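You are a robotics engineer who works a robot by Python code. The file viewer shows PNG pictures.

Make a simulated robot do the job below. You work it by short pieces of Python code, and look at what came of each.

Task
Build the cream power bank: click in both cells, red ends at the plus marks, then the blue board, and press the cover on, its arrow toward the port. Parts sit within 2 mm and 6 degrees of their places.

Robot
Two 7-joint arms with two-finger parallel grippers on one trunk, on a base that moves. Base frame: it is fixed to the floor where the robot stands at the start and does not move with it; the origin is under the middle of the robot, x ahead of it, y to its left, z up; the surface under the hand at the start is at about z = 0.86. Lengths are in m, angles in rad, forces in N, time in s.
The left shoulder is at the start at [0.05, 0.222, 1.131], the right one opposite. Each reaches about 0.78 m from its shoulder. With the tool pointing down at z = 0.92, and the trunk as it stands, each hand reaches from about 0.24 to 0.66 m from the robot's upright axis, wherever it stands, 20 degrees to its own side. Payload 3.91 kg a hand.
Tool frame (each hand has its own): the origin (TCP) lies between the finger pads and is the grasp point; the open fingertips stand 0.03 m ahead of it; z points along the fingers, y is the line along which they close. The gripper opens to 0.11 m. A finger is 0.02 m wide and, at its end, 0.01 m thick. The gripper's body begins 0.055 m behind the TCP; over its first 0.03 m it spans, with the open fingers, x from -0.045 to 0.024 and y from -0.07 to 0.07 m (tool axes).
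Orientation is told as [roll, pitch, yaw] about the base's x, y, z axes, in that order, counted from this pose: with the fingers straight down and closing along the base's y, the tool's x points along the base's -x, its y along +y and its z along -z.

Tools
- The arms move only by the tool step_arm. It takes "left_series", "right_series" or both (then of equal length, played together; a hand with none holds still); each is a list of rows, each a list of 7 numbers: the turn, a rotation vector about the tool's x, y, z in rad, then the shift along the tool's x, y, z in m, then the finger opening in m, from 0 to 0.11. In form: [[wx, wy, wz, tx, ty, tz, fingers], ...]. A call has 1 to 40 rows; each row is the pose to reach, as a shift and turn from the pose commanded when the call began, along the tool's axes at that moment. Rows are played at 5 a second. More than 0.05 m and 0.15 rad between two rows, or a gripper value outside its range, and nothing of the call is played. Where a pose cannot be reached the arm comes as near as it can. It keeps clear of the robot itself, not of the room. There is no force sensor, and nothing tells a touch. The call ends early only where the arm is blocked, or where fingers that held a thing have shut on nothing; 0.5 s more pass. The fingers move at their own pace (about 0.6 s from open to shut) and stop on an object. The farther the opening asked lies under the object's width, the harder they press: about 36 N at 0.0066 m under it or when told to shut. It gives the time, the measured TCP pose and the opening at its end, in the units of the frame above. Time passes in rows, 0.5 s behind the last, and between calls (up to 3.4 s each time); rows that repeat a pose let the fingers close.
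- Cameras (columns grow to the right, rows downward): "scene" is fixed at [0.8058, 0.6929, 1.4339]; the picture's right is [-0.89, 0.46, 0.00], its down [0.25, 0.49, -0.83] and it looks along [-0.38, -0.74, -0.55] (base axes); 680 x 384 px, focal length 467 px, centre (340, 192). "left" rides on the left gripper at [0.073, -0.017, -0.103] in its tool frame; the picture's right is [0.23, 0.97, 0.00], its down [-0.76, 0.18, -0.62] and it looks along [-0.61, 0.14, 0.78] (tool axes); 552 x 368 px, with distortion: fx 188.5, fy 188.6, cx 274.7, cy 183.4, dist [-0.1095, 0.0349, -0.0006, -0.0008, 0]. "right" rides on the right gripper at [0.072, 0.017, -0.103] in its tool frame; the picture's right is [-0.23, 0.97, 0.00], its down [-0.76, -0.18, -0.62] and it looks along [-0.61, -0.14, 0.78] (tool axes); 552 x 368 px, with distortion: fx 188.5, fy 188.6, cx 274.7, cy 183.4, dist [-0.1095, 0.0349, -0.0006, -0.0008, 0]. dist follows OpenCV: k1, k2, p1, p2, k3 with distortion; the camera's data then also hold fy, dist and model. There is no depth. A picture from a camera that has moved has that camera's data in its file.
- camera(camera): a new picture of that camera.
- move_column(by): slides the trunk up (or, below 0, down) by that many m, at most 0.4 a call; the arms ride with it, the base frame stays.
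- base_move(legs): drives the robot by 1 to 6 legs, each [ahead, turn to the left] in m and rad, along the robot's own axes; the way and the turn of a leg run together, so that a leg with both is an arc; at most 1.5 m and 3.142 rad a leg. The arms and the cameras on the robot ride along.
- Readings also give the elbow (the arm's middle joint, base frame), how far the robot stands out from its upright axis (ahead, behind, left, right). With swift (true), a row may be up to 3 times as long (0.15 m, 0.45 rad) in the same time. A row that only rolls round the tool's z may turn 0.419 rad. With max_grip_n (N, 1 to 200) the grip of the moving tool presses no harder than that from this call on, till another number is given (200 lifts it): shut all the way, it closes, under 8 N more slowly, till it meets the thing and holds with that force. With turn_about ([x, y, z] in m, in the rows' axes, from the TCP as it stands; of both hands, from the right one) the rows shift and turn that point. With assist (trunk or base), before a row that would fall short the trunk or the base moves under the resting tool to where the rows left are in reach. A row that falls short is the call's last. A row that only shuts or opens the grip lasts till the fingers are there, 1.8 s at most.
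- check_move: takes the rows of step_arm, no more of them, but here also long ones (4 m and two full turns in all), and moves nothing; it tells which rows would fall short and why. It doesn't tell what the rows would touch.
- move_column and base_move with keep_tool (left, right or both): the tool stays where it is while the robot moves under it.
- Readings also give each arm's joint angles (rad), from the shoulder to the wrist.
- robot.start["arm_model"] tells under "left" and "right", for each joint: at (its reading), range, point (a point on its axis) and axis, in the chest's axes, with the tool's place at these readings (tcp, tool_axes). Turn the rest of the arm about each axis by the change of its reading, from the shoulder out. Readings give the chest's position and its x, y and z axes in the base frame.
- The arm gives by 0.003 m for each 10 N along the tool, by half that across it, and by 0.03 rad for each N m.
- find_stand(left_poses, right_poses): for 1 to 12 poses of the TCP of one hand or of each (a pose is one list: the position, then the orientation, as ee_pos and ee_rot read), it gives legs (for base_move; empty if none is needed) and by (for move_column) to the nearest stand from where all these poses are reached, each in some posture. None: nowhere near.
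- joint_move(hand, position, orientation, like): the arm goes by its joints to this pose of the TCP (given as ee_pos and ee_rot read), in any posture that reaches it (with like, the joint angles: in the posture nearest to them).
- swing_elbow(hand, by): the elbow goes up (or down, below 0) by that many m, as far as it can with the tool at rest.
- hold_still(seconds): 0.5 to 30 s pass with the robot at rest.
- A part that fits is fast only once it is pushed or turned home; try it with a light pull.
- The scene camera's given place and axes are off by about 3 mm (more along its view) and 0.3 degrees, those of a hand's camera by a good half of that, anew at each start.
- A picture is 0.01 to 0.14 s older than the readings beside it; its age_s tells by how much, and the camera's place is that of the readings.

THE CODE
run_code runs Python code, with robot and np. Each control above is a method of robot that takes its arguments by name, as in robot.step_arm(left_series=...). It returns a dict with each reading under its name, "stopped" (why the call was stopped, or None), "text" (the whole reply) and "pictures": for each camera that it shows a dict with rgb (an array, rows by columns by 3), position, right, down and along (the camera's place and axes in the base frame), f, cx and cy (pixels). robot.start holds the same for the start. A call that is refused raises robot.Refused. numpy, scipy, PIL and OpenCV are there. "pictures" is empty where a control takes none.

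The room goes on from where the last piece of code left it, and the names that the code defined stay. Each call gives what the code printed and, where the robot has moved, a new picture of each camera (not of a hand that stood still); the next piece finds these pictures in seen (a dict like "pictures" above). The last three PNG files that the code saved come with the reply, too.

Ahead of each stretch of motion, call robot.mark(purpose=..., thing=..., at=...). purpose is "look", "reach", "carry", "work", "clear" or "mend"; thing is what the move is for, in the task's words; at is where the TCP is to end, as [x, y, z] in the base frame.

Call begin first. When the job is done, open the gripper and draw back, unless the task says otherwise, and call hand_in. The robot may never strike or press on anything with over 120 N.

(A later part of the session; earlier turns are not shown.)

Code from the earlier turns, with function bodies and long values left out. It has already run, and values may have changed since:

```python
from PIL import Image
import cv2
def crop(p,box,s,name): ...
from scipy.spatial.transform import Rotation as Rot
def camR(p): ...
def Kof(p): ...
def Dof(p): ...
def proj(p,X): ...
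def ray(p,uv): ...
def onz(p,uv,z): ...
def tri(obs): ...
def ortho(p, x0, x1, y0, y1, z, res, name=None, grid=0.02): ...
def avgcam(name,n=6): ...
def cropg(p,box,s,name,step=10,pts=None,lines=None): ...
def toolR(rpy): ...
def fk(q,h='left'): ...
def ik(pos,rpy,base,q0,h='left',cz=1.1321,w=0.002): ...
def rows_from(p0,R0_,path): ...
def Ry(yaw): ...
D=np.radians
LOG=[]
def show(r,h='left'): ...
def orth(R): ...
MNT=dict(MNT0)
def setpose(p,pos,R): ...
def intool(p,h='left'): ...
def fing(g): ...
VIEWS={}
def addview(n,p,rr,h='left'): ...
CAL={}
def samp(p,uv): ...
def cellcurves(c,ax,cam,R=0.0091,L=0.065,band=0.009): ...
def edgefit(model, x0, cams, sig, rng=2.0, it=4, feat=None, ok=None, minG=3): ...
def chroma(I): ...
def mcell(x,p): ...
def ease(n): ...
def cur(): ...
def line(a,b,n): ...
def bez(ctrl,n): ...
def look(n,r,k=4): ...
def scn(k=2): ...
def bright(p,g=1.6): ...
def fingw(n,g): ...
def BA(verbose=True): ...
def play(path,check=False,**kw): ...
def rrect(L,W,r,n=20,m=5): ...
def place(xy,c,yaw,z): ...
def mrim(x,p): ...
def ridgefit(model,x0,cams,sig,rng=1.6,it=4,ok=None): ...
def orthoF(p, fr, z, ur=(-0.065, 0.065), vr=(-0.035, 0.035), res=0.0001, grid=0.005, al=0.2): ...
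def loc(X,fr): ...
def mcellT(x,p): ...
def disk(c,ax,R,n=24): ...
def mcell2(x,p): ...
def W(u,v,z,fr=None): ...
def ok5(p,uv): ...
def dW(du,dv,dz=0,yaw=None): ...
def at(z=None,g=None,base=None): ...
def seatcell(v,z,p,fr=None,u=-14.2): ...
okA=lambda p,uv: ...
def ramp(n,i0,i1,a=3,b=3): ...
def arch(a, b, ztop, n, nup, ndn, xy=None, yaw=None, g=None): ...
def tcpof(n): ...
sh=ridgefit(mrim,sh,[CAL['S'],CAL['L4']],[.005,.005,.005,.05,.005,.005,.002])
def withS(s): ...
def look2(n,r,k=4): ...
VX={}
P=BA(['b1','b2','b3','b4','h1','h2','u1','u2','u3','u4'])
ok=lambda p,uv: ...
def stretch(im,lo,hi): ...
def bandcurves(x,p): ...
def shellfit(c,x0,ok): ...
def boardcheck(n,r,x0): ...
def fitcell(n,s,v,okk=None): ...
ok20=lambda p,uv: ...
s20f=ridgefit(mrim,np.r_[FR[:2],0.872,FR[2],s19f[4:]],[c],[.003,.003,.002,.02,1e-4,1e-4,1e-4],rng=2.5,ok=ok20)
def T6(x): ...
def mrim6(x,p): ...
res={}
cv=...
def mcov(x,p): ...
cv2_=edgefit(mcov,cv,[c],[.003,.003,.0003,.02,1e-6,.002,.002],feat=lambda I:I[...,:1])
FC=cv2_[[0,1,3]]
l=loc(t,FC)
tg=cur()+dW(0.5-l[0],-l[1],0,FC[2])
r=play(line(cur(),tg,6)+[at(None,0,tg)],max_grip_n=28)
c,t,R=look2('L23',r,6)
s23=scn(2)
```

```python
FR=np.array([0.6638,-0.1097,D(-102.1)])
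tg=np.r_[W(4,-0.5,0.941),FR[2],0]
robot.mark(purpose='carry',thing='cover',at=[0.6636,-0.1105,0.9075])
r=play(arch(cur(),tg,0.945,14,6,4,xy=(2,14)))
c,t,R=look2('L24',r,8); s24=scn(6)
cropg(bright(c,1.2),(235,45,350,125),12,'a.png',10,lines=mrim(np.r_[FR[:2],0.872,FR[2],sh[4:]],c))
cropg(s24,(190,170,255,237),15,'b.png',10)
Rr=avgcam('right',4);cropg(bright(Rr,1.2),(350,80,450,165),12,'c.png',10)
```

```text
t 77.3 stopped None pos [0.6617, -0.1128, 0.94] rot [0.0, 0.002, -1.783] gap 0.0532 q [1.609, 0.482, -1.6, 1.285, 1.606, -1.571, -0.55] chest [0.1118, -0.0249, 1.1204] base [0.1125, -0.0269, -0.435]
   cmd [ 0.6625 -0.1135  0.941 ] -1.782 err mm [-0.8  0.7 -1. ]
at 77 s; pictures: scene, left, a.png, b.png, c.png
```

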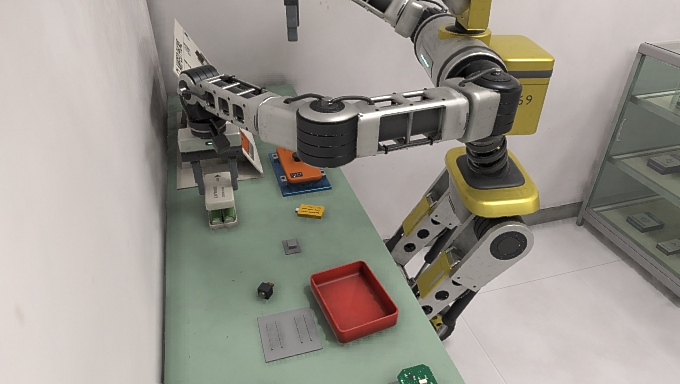

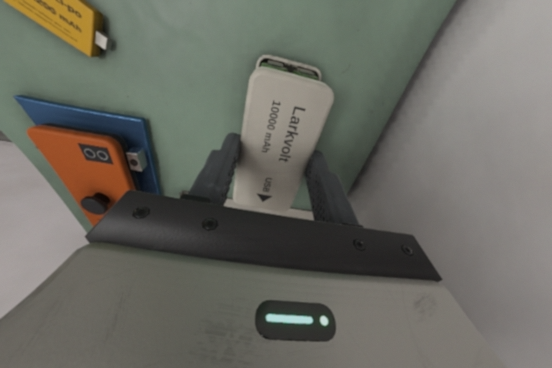

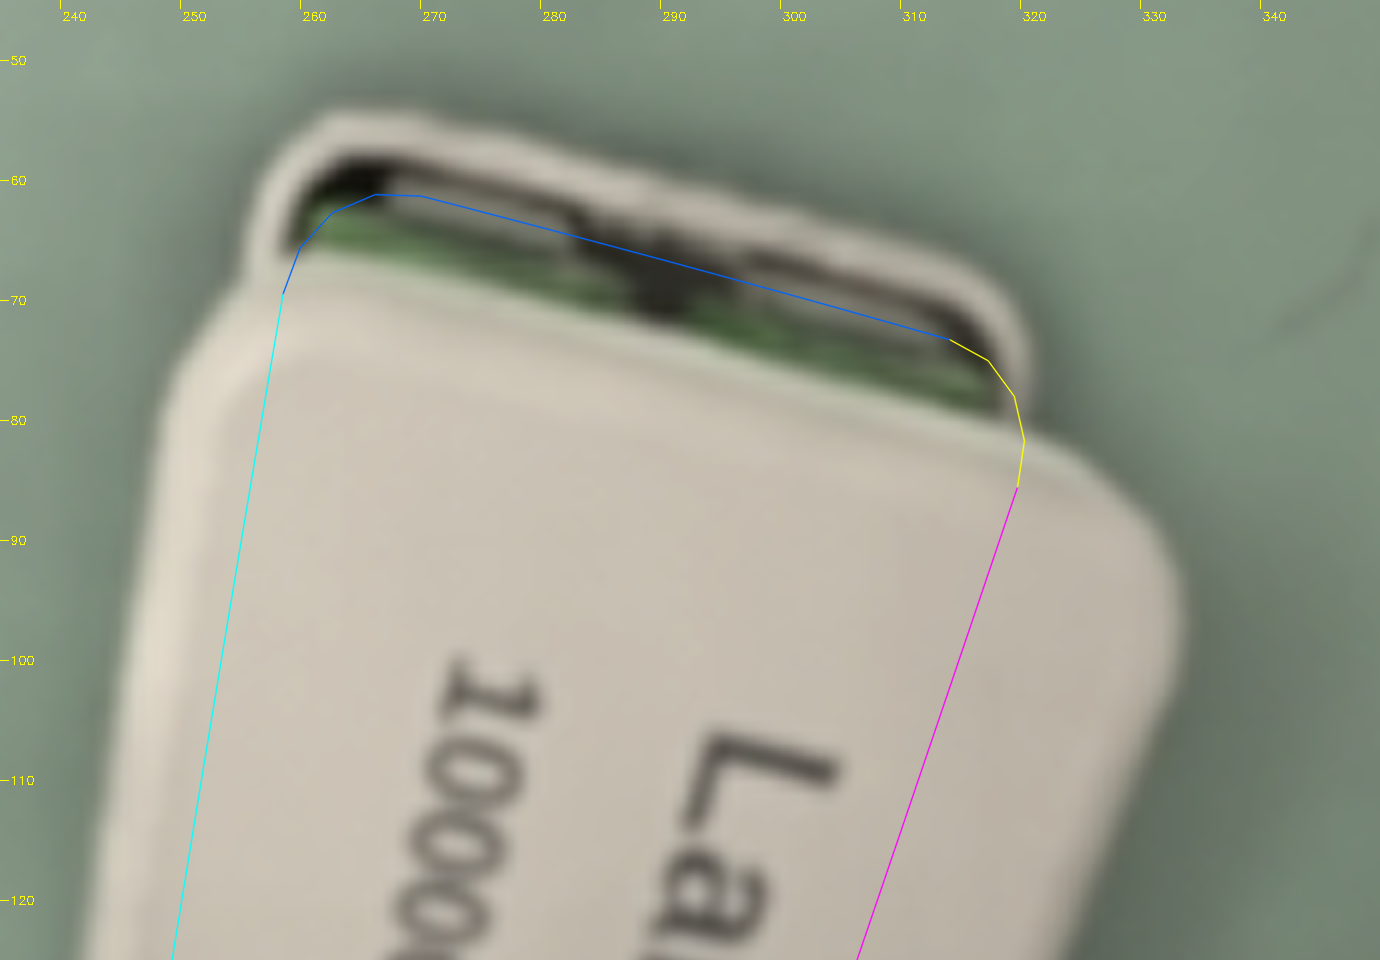

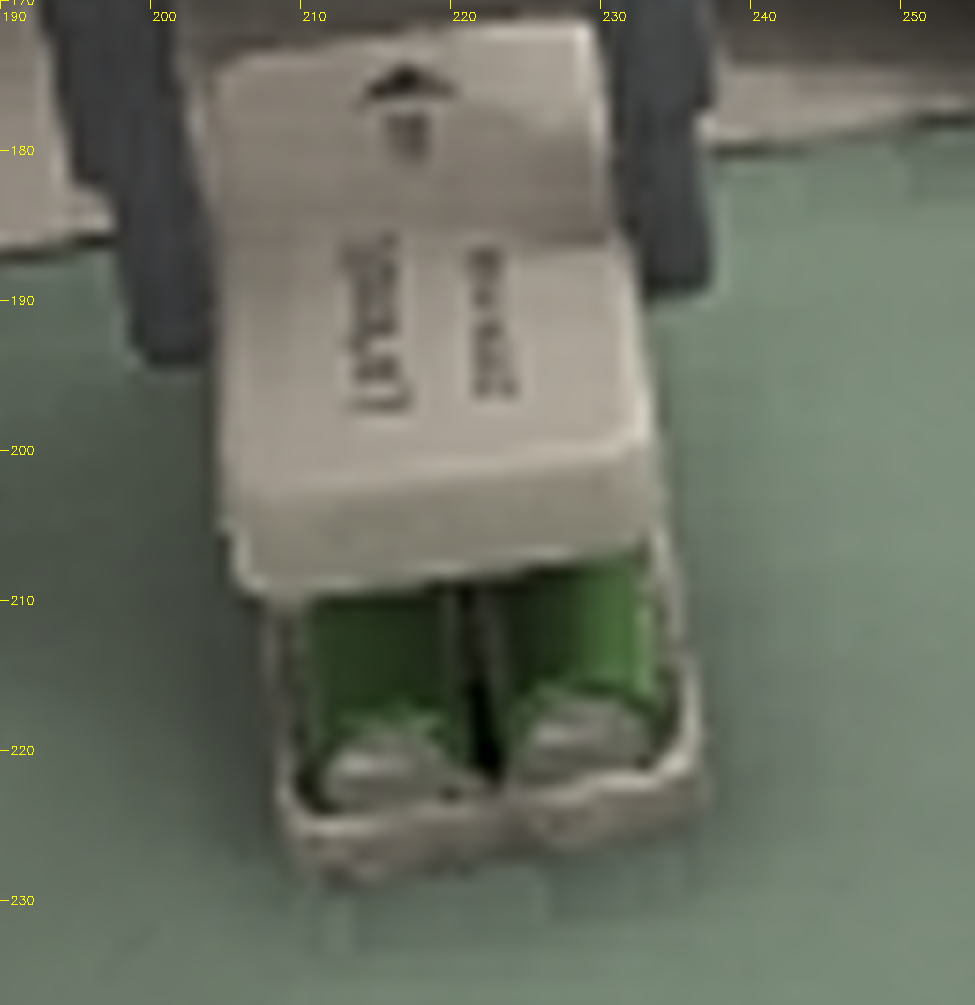

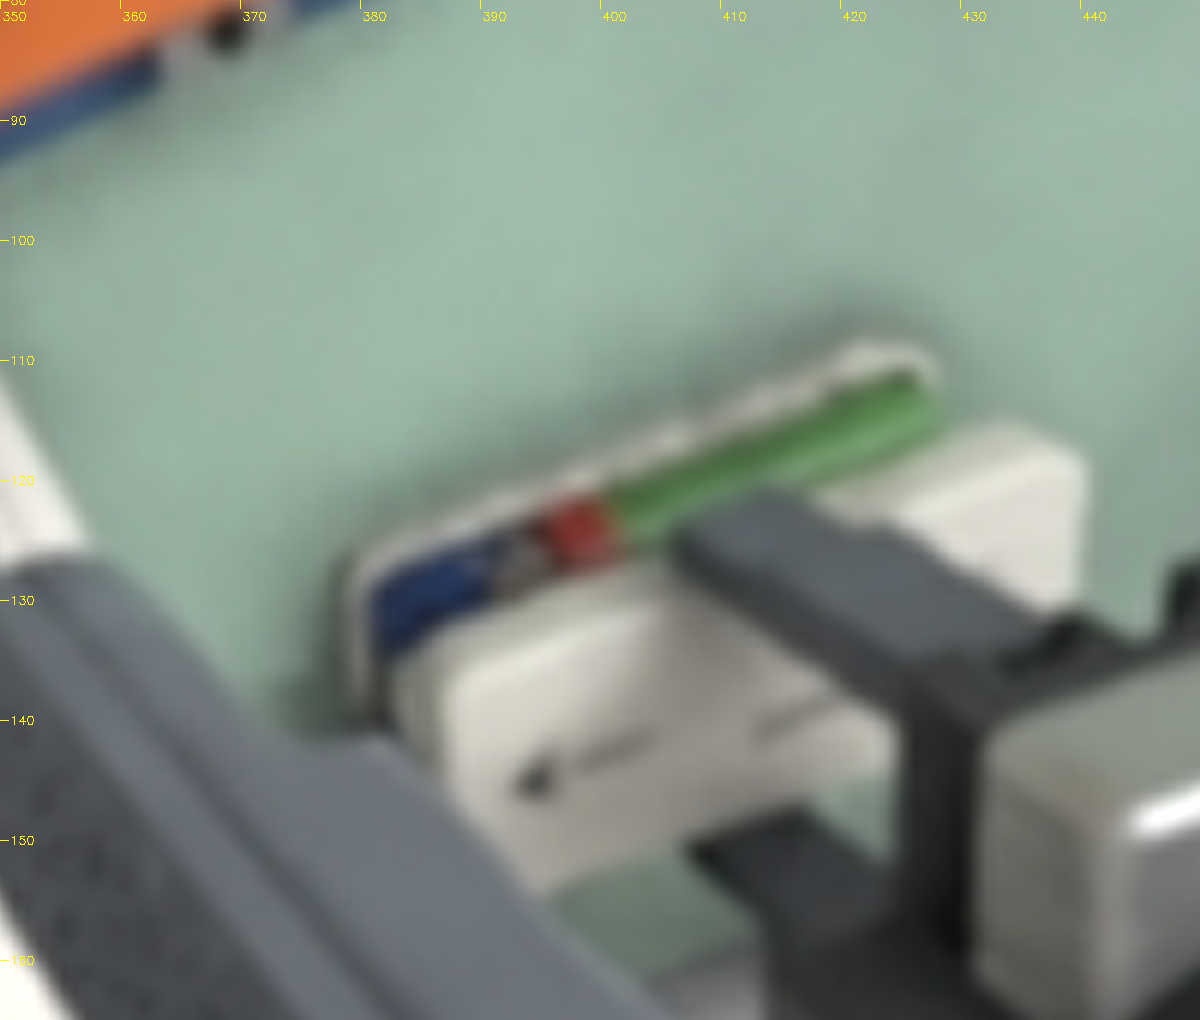

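```python
def mend(x,p):
    c_=[place(q,x[:2],x[3],x[2]) for q in rrect(x[4],x[5],x[6],n=30,m=14)]; return [c_[3],c_[6],c_[7]]
okE=lambda p,uv: uv[:,1]<64+0.26*(uv[:,0]-262)
x0=np.r_[W(-3.7,-1.7,0)[:2],0.8715,FR[2],0.1096,0.0518,0.0077]
s24f=ridgefit(mend,x0,[c],[.003,.003,.0003,.02,1e-6,1e-3,1e-3],rng=2.5,ok=okE)
s24o=edgefit(mend,np.r_[s24f[:4],0.1125,0.0542,0.009],[c],[.003,.003,.0003,.02,1e-6,1e-3,1e-3],rng=1.5,ok=okE,feat=lambda I:I[...,:1]);print(np.degrees(s24o[3]))
sS=ridgefit(mrim,np.r_[s24f[:2],sh[2],s24f[3],sh[4:]],[withS(s24)],[.005,.005,1e-6,.05,1e-6,1e-6,1e-6],ok=lambda p,uv:uv[:,1]>211-0.2*(uv[:,0]-208))
# cover
cvh=edgefit(mcov,np.r_[t[:2]+[0.0002,0.001],t[2]-0.0201,FR[2],0.1113,0.0538,0.0084],[c],[.003,.003,1e-5,.02,1e-6,.002,.002],feat=lambda I:I[...,:1],ok=lambda p,uv:(uv[:,1]<130)|((uv[:,1]>170)&(uv[:,1]<197)));print(np.degrees(cvh[3]))
cve=edgefit(lambda x,p:mend(x,p)[:1],np.r_[cvh[:2],t[2]-0.035,cvh[3],0.112,0.054,0.009],[c],[.003,.003,1e-6,.02,1e-6,1e-6,1e-6],feat=lambda I:I[...,:1]);print(np.degrees(cve[3]))
F24=np.r_[s24f[:2],s24f[3]]
print('tcp',loc(t,F24),'cover',loc(cvh[:3],F24),loc(cve[:3],F24))
Fh=np.r_[t[:2],cvh[3]]
Image.fromarray(np.hstack([orthoF(bright(c,1.2),Fh,z,(-.072,-.04),(-.035,.035),0.00007) for z in (0.8715,t[2]-0.035,t[2]-0.0201)])).save('a.png')
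rr=LOG[-1];Rt=toolR(rr['right_ee_rot']);cR=setpose(Rr,np.array(rr['right_ee_pos'])+Rt@MNT['right'][0],Rt@MNT['right'][1])
Image.fromarray(np.vstack([orthoF(bright(cR,1.1),Fh,z,(-.075,.07),(-.04,.01)) for z in (0.8715,t[2]-0.035)])).save('b.png')
```

```text
n 54 med px 0.09 x [ 0.6631 -0.1061  0.8715 -1.7743  0.1096  0.0521  0.0075] -101.66173603162666
n 54 med px 0.09 x [ 0.663  -0.1063  0.8715 -1.7734  0.1125  0.0541  0.0089]
-101.60886660162947
n 68 med px 0.11 x [ 0.665  -0.1062  0.8735 -1.767   0.1096  0.0519  0.0077] -101.24175539213333
n 40 med px 0.1 x [ 0.6613 -0.1117  0.9199 -1.7871  0.1113  0.0534  0.0084]
-102.39215141809198
n 30 med px 0.1 x [ 0.6615 -0.1111  0.905  -1.7834  0.112   0.054   0.009 ]
-102.18385920790034
tcp [  6.8   0.  940. ] cover [  5.8  -0.6 919.9] [  5.2  -0.6 905. ]
at 77 s; pictures: a.png, b.png
```

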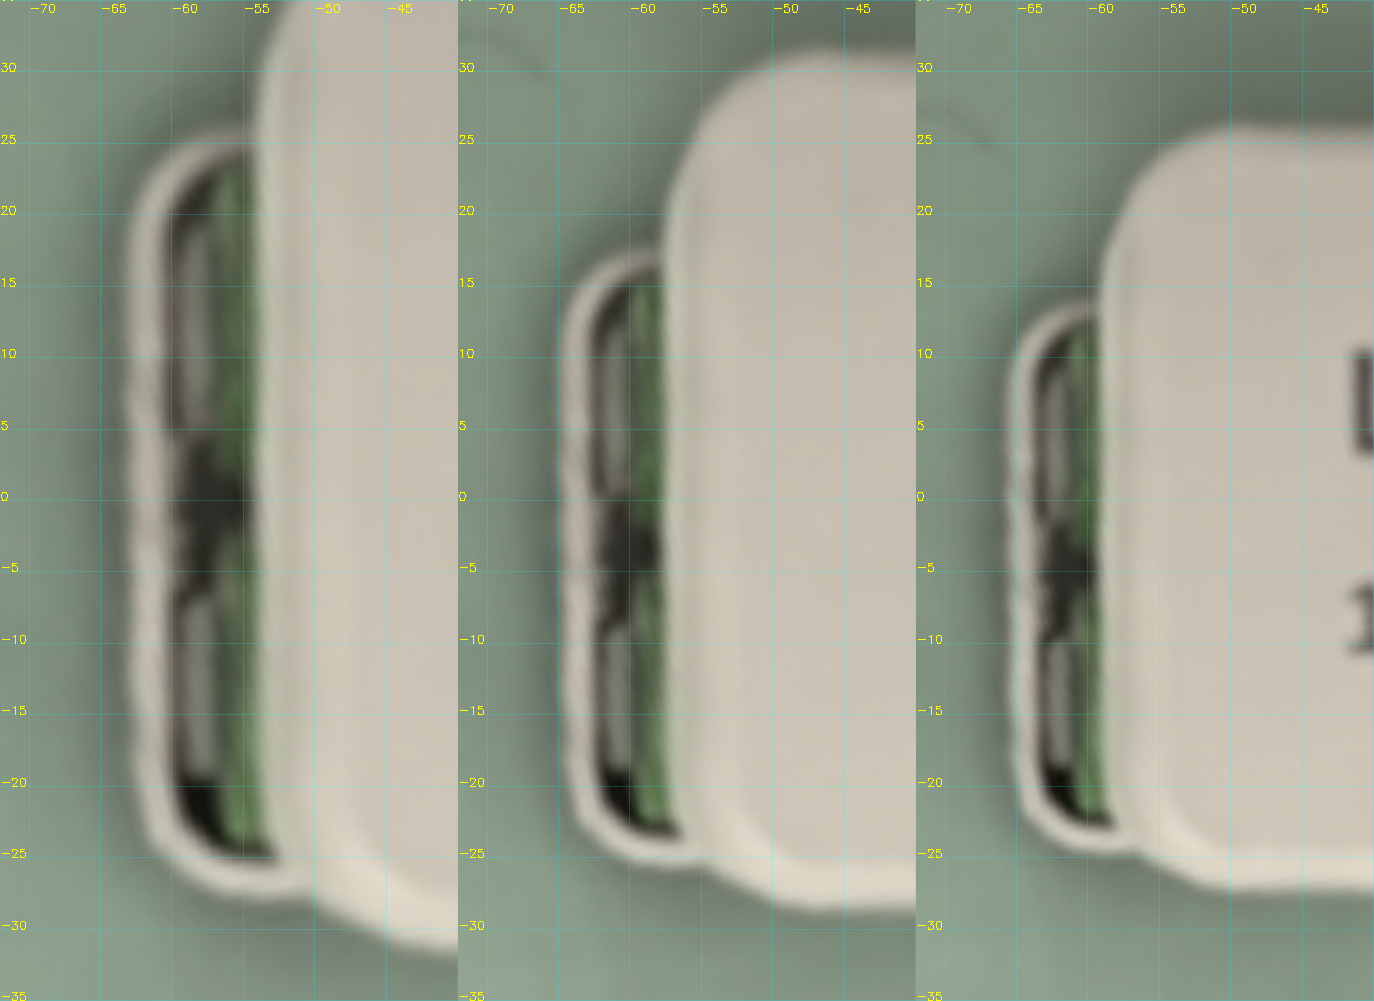

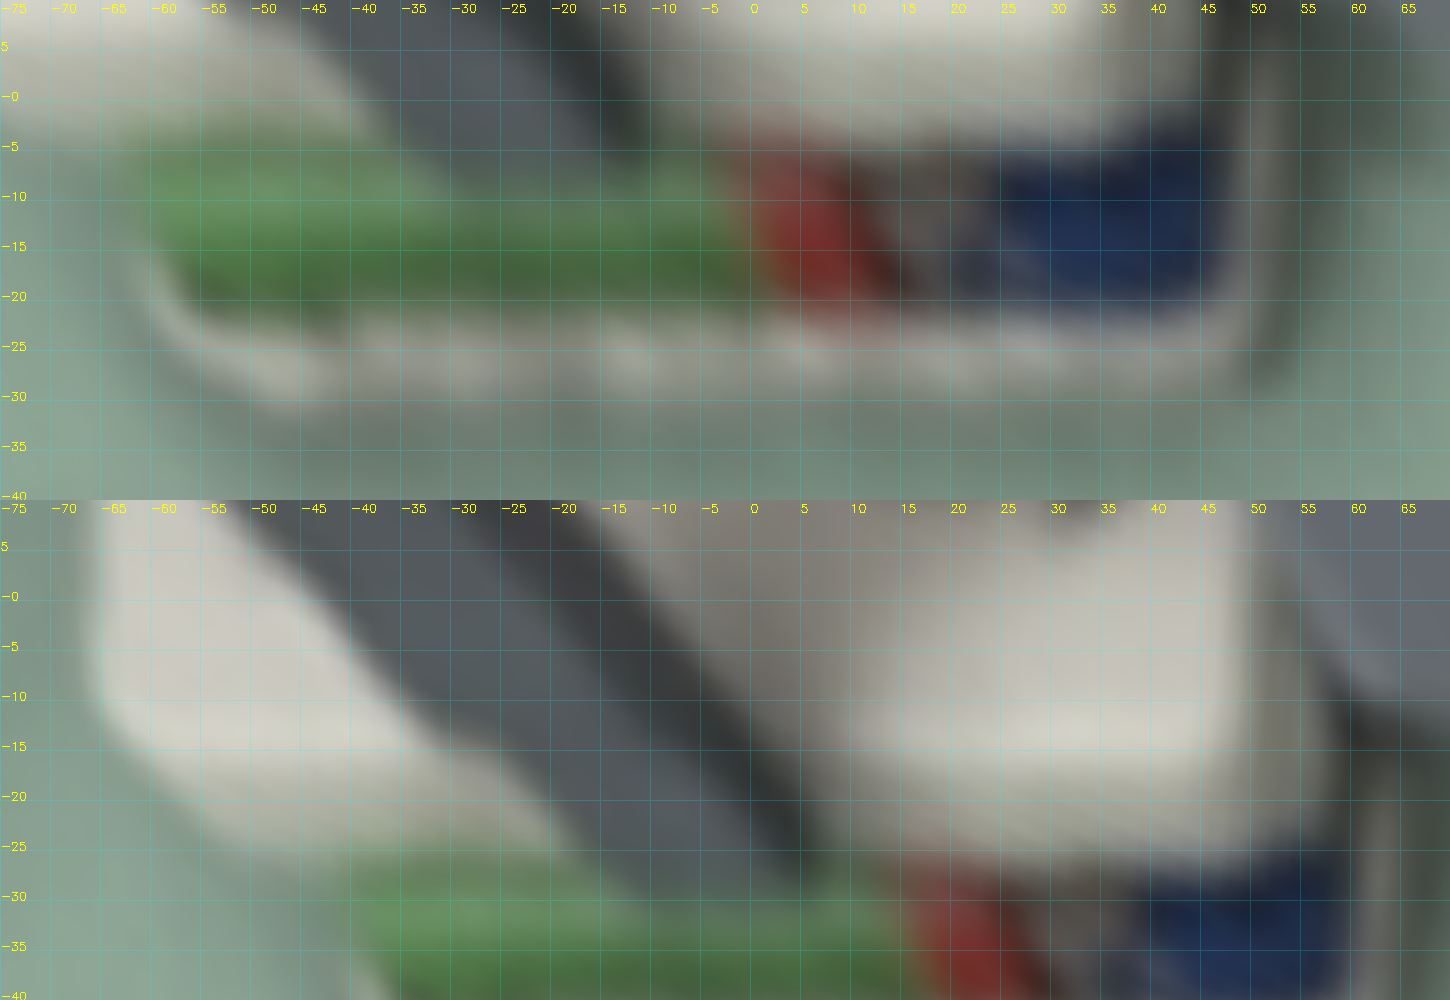

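```python
FR=F24.copy()
a=cur(); tg=a+dW(-5.3,0.4); tg[3]+=D(0.65); tg[2]=0.9122
r=play(bez([a,at(0.94,None,tg),at(0.93,None,tg),tg],7))
c,t,R=look2('L25',r,6); s25=scn(6)
cvh=edgefit(mcov,np.r_[t[:2]+[-0.0004,0.001],t[2]-0.0201,FR[2],0.1113,0.0538,0.0084],[c],[.003,.003,1e-5,.02,1e-6,.002,.002],feat=lambda I:I[...,:1],ok=lambda p,uv:(uv[:,1]<130)|((uv[:,1]>170)&(uv[:,1]<197)));print(np.degrees(cvh[3]))
print(loc(t,F24),loc(cvh[:3],F24))
# shift of the hand between the two pictures from the bench's texture
def regis(n0,n1,z,fr,ur,vr):
    A,B_=[cv2.cvtColor(orthoF(CAL[n],fr,z,ur,vr,0.0004,0),cv2.COLOR_RGB2GRAY).astype(np.float32) for n in (n0,n1)]
    M=np.eye(2,3,dtype=np.float32); cc,M=cv2.findTransformECC(A,B_,M,cv2.MOTION_TRANSLATION,(3,200,1e-6),None,3)
    return round(cc,3),np.array([M[0,2],-M[1,2]])*0.4
print(regis('L24','L25',0.8613,F24,(-0.085,-0.05),(0.04,0.07)))
Image.fromarray(np.hstack([stretch(orthoF(CAL[n],F24,z,(-.068,-.036),(-.035,.035),0.00007),60,200) for n,z in (('L24',0.8715),('L25',0.8715),('L25',t[2]-0.035))])).save('a.png')
Rr=avgcam('right',4)
Image.fromarray(np.hstack([cropg(s25,(195,175,245,237),15,None,10),cropg(bright(Rr,1.1),(370,95,440,157),15,None,10)])).save('b.png')
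```

```text
t 79.0 stopped None pos [0.663, -0.1098, 0.9117] rot [-0.001, 0.001, -1.775] gap 0.0532 q [1.578, 0.497, -1.646, 1.295, 1.595, -1.504, -0.546] chest [0.1118, -0.0249, 1.1209] base [0.1125, -0.0269, -0.435]
   cmd [ 0.6639 -0.1084  0.9122] -1.7706 err mm [-0.9 -1.4 -0.5]
n 44 med px 0.1 x [ 0.6626 -0.1088  0.8916 -1.7786  0.1113  0.0534  0.0084]
-101.9089237303569
[  3.6   0.7 911.7] [  2.7   0.1 891.6]
(0.606, array([ 16.7454, -11.0937], dtype=float32))
at 79 s; pictures: scene, left, a.png, b.png
```

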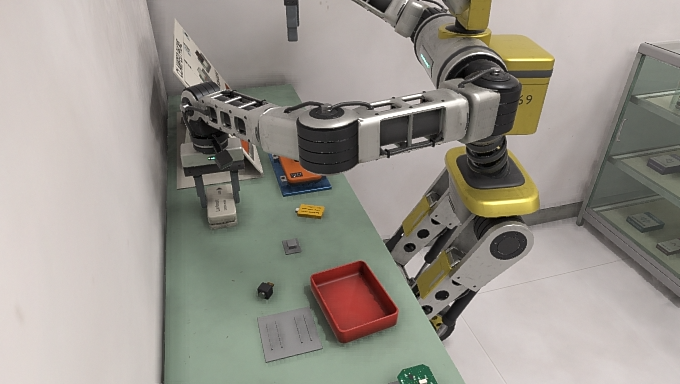

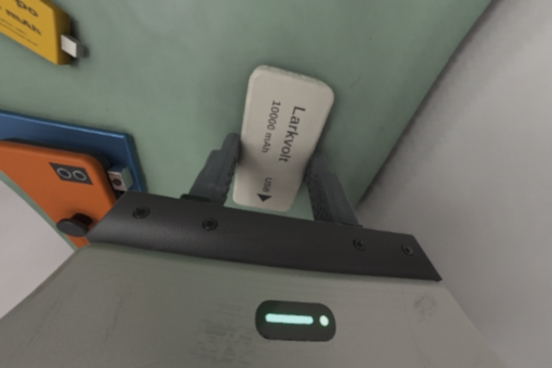

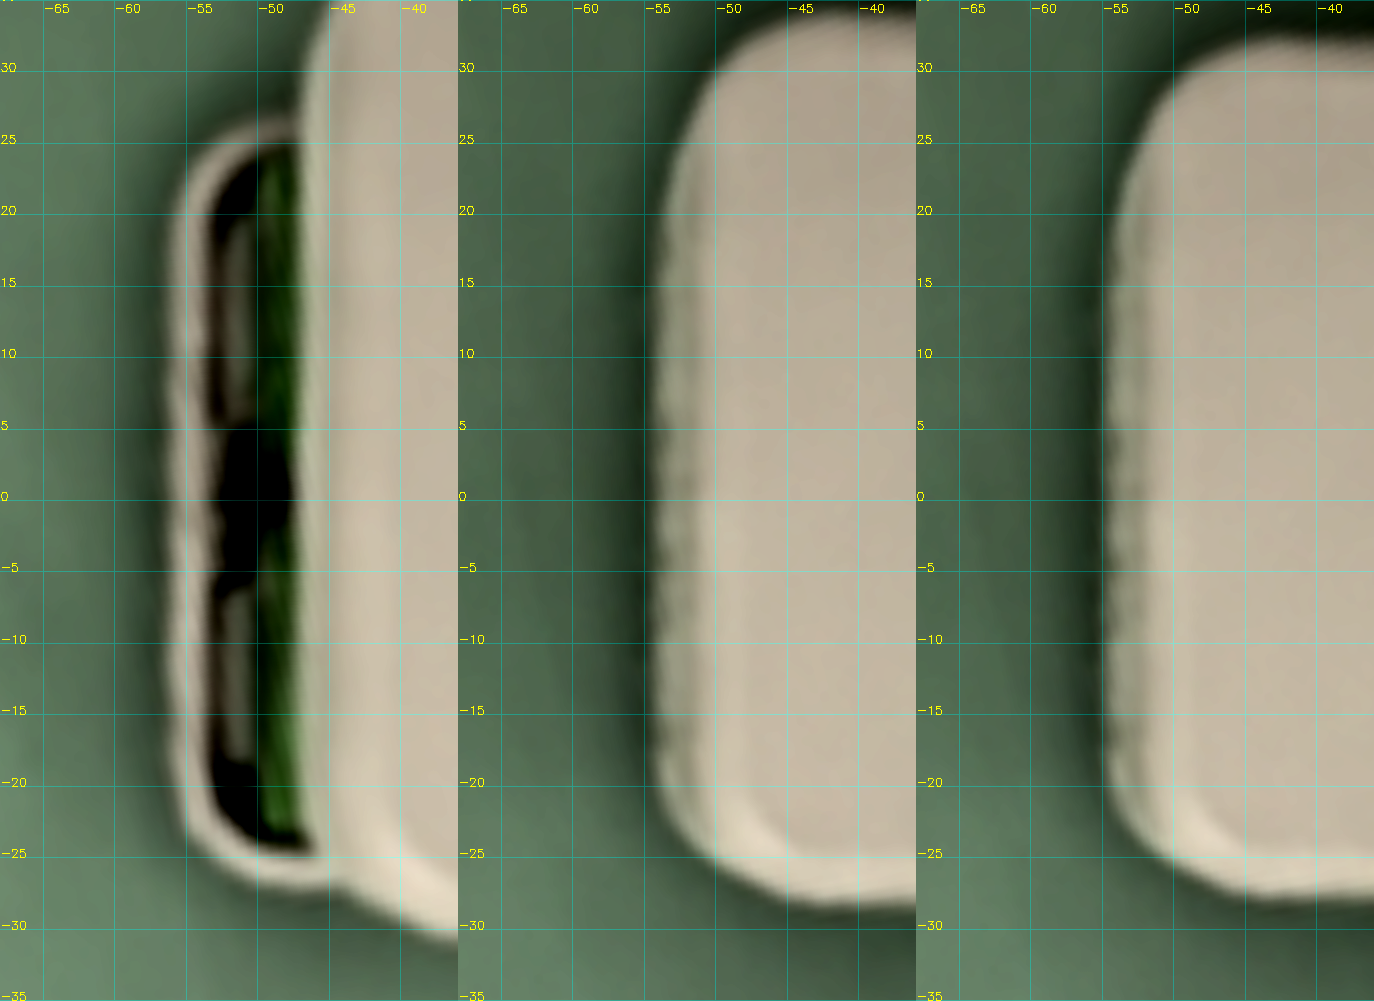

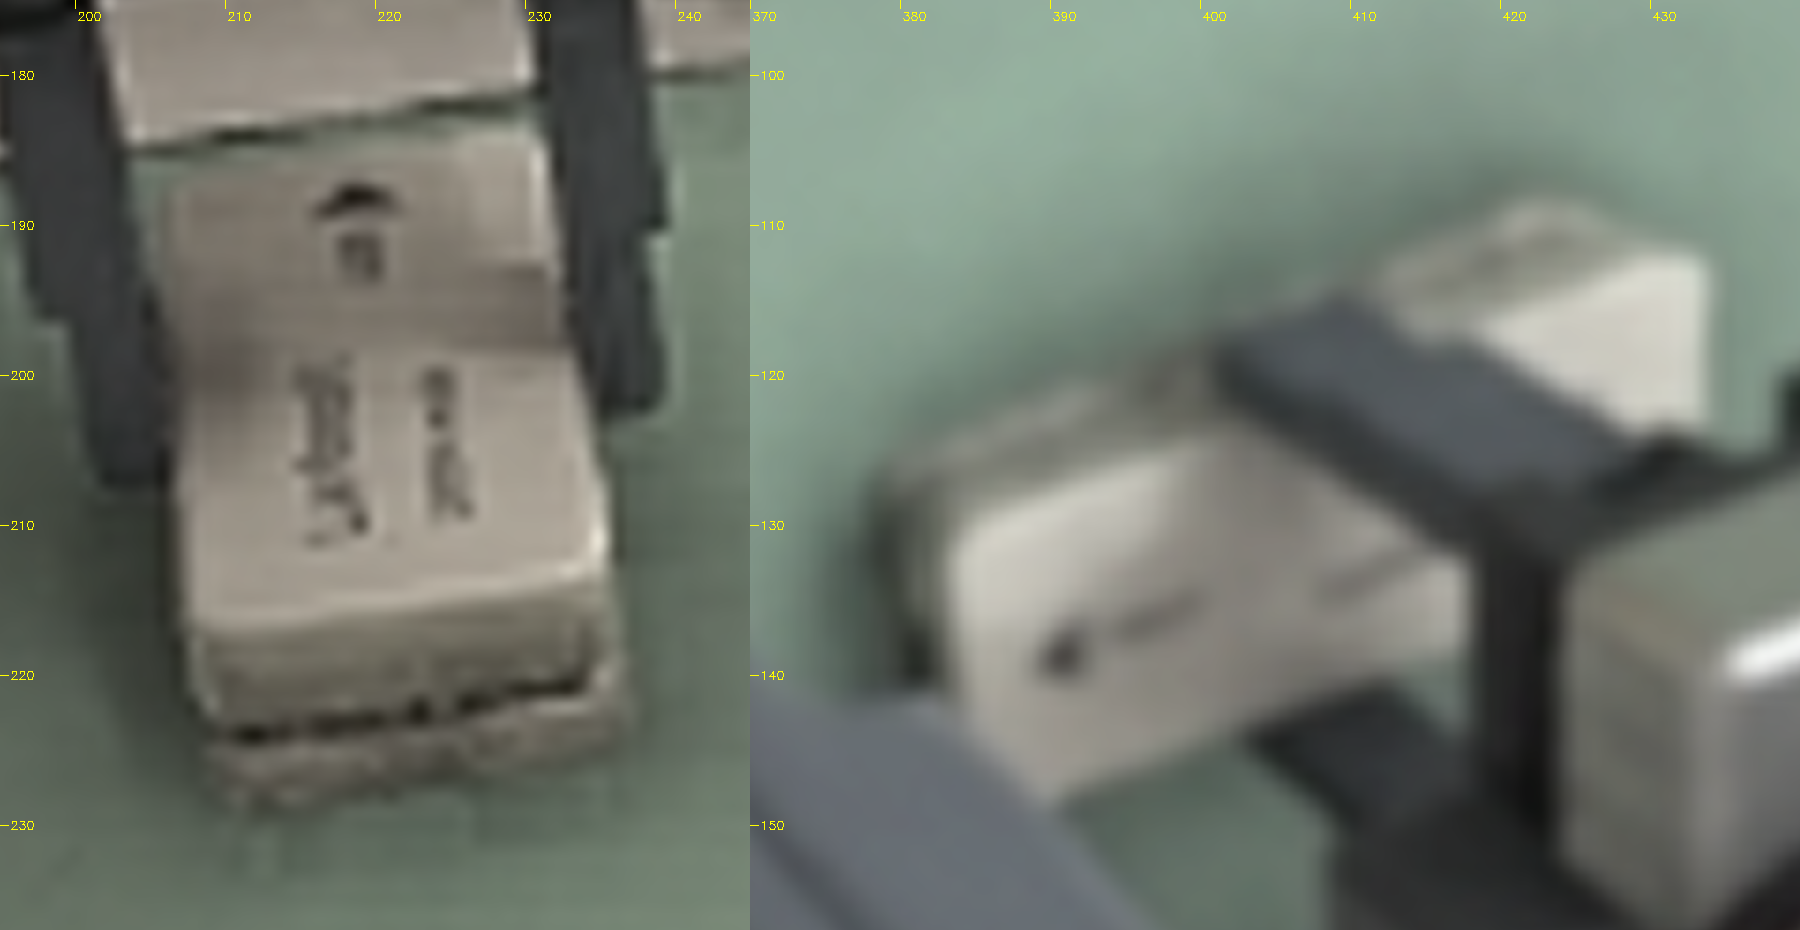

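```python
print(P['j2'],loc(P['j2'],F24))
def pair(n0,n1,z,ur,vr,res=0.0001,lo=20,hi=170):
    return np.hstack([stretch(orthoF(CAL[n],F24,z,ur,vr,res),lo,hi) for n in (n0,n1)])
Image.fromarray(np.vstack([pair('L24','L25',P['j2'][2],(-0.015,0.055),(-0.165,-0.115)),pair('L24','L25',0.8613,(-0.1,-0.03),(0.03,0.08),lo=70,hi=150)])).save('a.png')
print(regis('L24','L25',P['j2'][2],F24,(-0.012,0.02),(-0.16,-0.118)))
Image.fromarray(np.hstack([cropg(bright(CAL[n],1.2),(240,55,340,115),8,None,10) for n in ('L23','L25')])).save('b.png')
for n in ('L23','L24','L25'):
    ct=intool(VX[n][1])
    e=edgefit(lambda x,p:mend(x,p)[:1],[0.0016,0,0.035,np.pi,0.112,0.054,0.009],[ct],[.003,1e-6,1e-6,.02,1e-6,1e-6,1e-6],feat=lambda I:I[...,:1],rng=3)
```

```text
[ 0.5318 -0.1023  0.869 ] [  22.8 -129.3  869. ]
(0.546, array([27.2336, 29.9671], dtype=float32))
n 30 med px 0.1 x [ 0.0015 -0.      0.035   3.144   0.112   0.054   0.009 ]
n 30 med px 0.1 x [0.0015 0.     0.035  3.1421 0.112  0.054  0.009 ]
n 30 med px 0.2 x [0.0023 0.     0.035  3.15   0.112  0.054  0.009 ]
at 79 s; pictures: a.png, b.png
```

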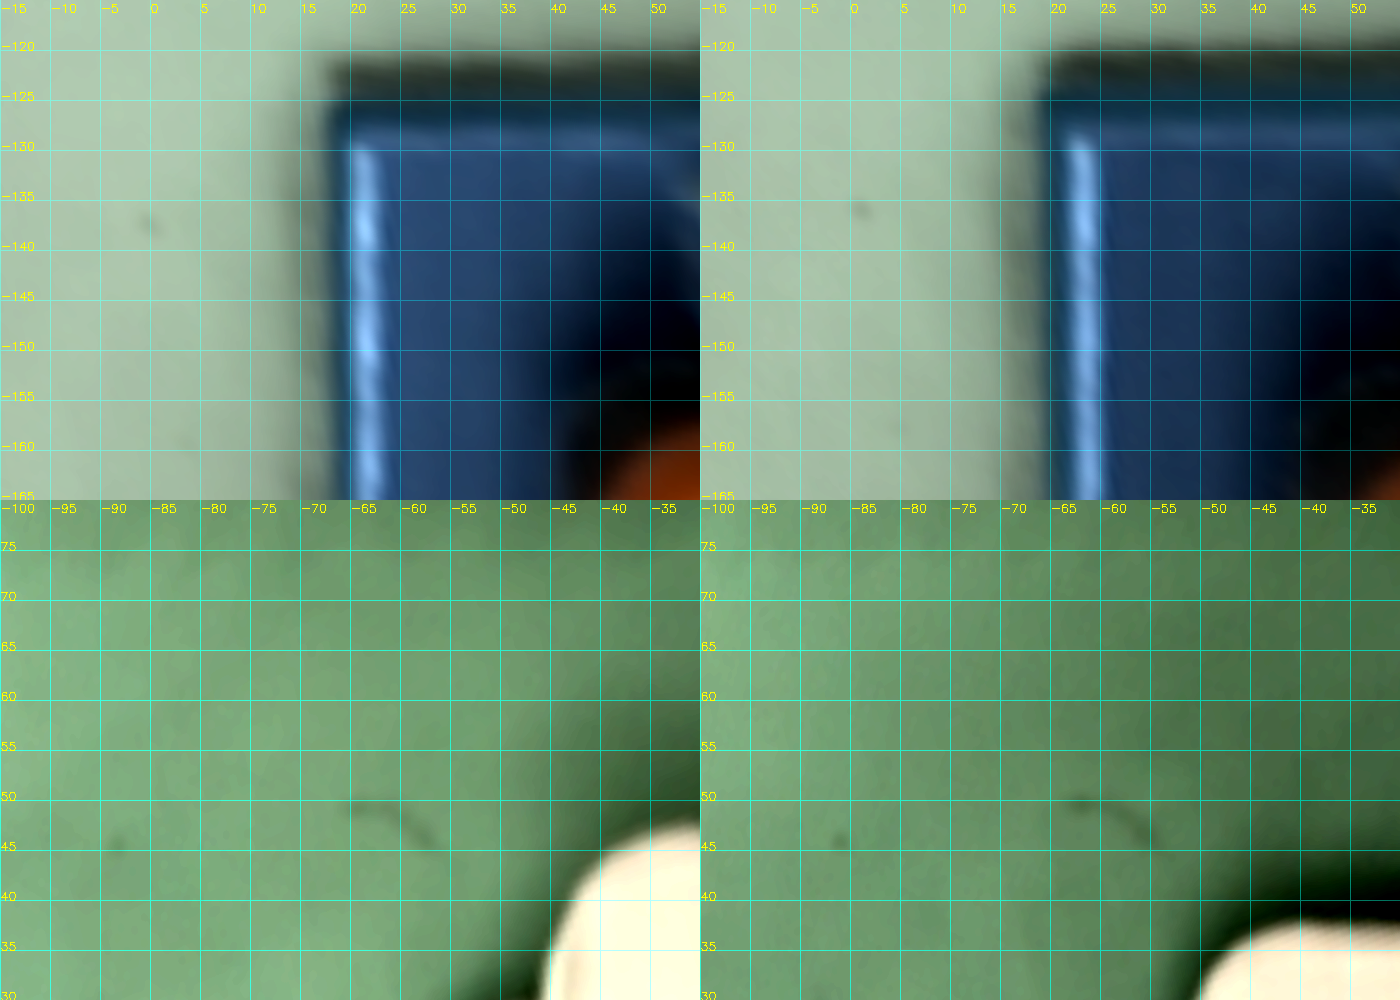

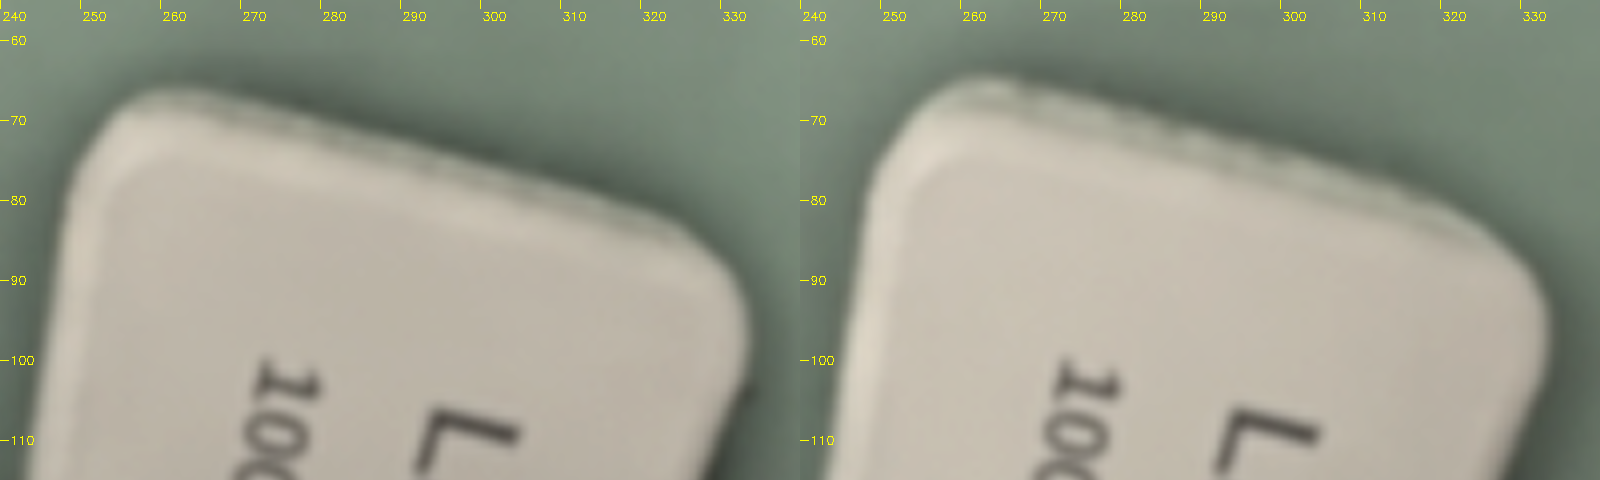

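```python
b=cur()+dW(-0.1,0.3)
robot.mark(purpose='work',thing='cover',at=[float(b[0]),float(b[1]),0.9068])
r=play([at(z,None,b) for z in (0.911,0.909,0.907,0.9052)],max_grip_n=36)
c,t,R=look2('L26',r,4); s26=scn(4)
print(loc(t,F24))
Image.fromarray(np.vstack([pair('L24','L26',P['j2'][2],(-0.015,0.055),(-0.165,-0.115)),pair('L24','L26',0.8613,(-0.1,-0.03),(0.03,0.08),lo=70,hi=150)])).save('a.png')
Image.fromarray(np.hstack([cropg(s,(195,175,245,237),15,None,10) for s in (s25,s26)])).save('b.png')
Image.fromarray(np.hstack([cropg(bright(CAL[n],1.2),(220,55,340,220),6,None,10) for n in ('L25','L26')])).save('c.png')
```

```text
t 80.2 stopped None pos [0.6653, -0.1096, 0.9066] rot [0.002, 0.0, -1.77] gap 0.0532 q [1.567, 0.492, -1.646, 1.286, 1.588, -1.497, -0.545] chest [0.1114, -0.0248, 1.1209] base [0.1125, -0.0269, -0.435]
   cmd [ 0.6642 -0.1084  0.9052] -1.7706 err mm [ 1.1 -1.2  1.4]
[  3.    2.9 906.6]
at 80 s; pictures: scene, left, a.png, b.png, c.png
```

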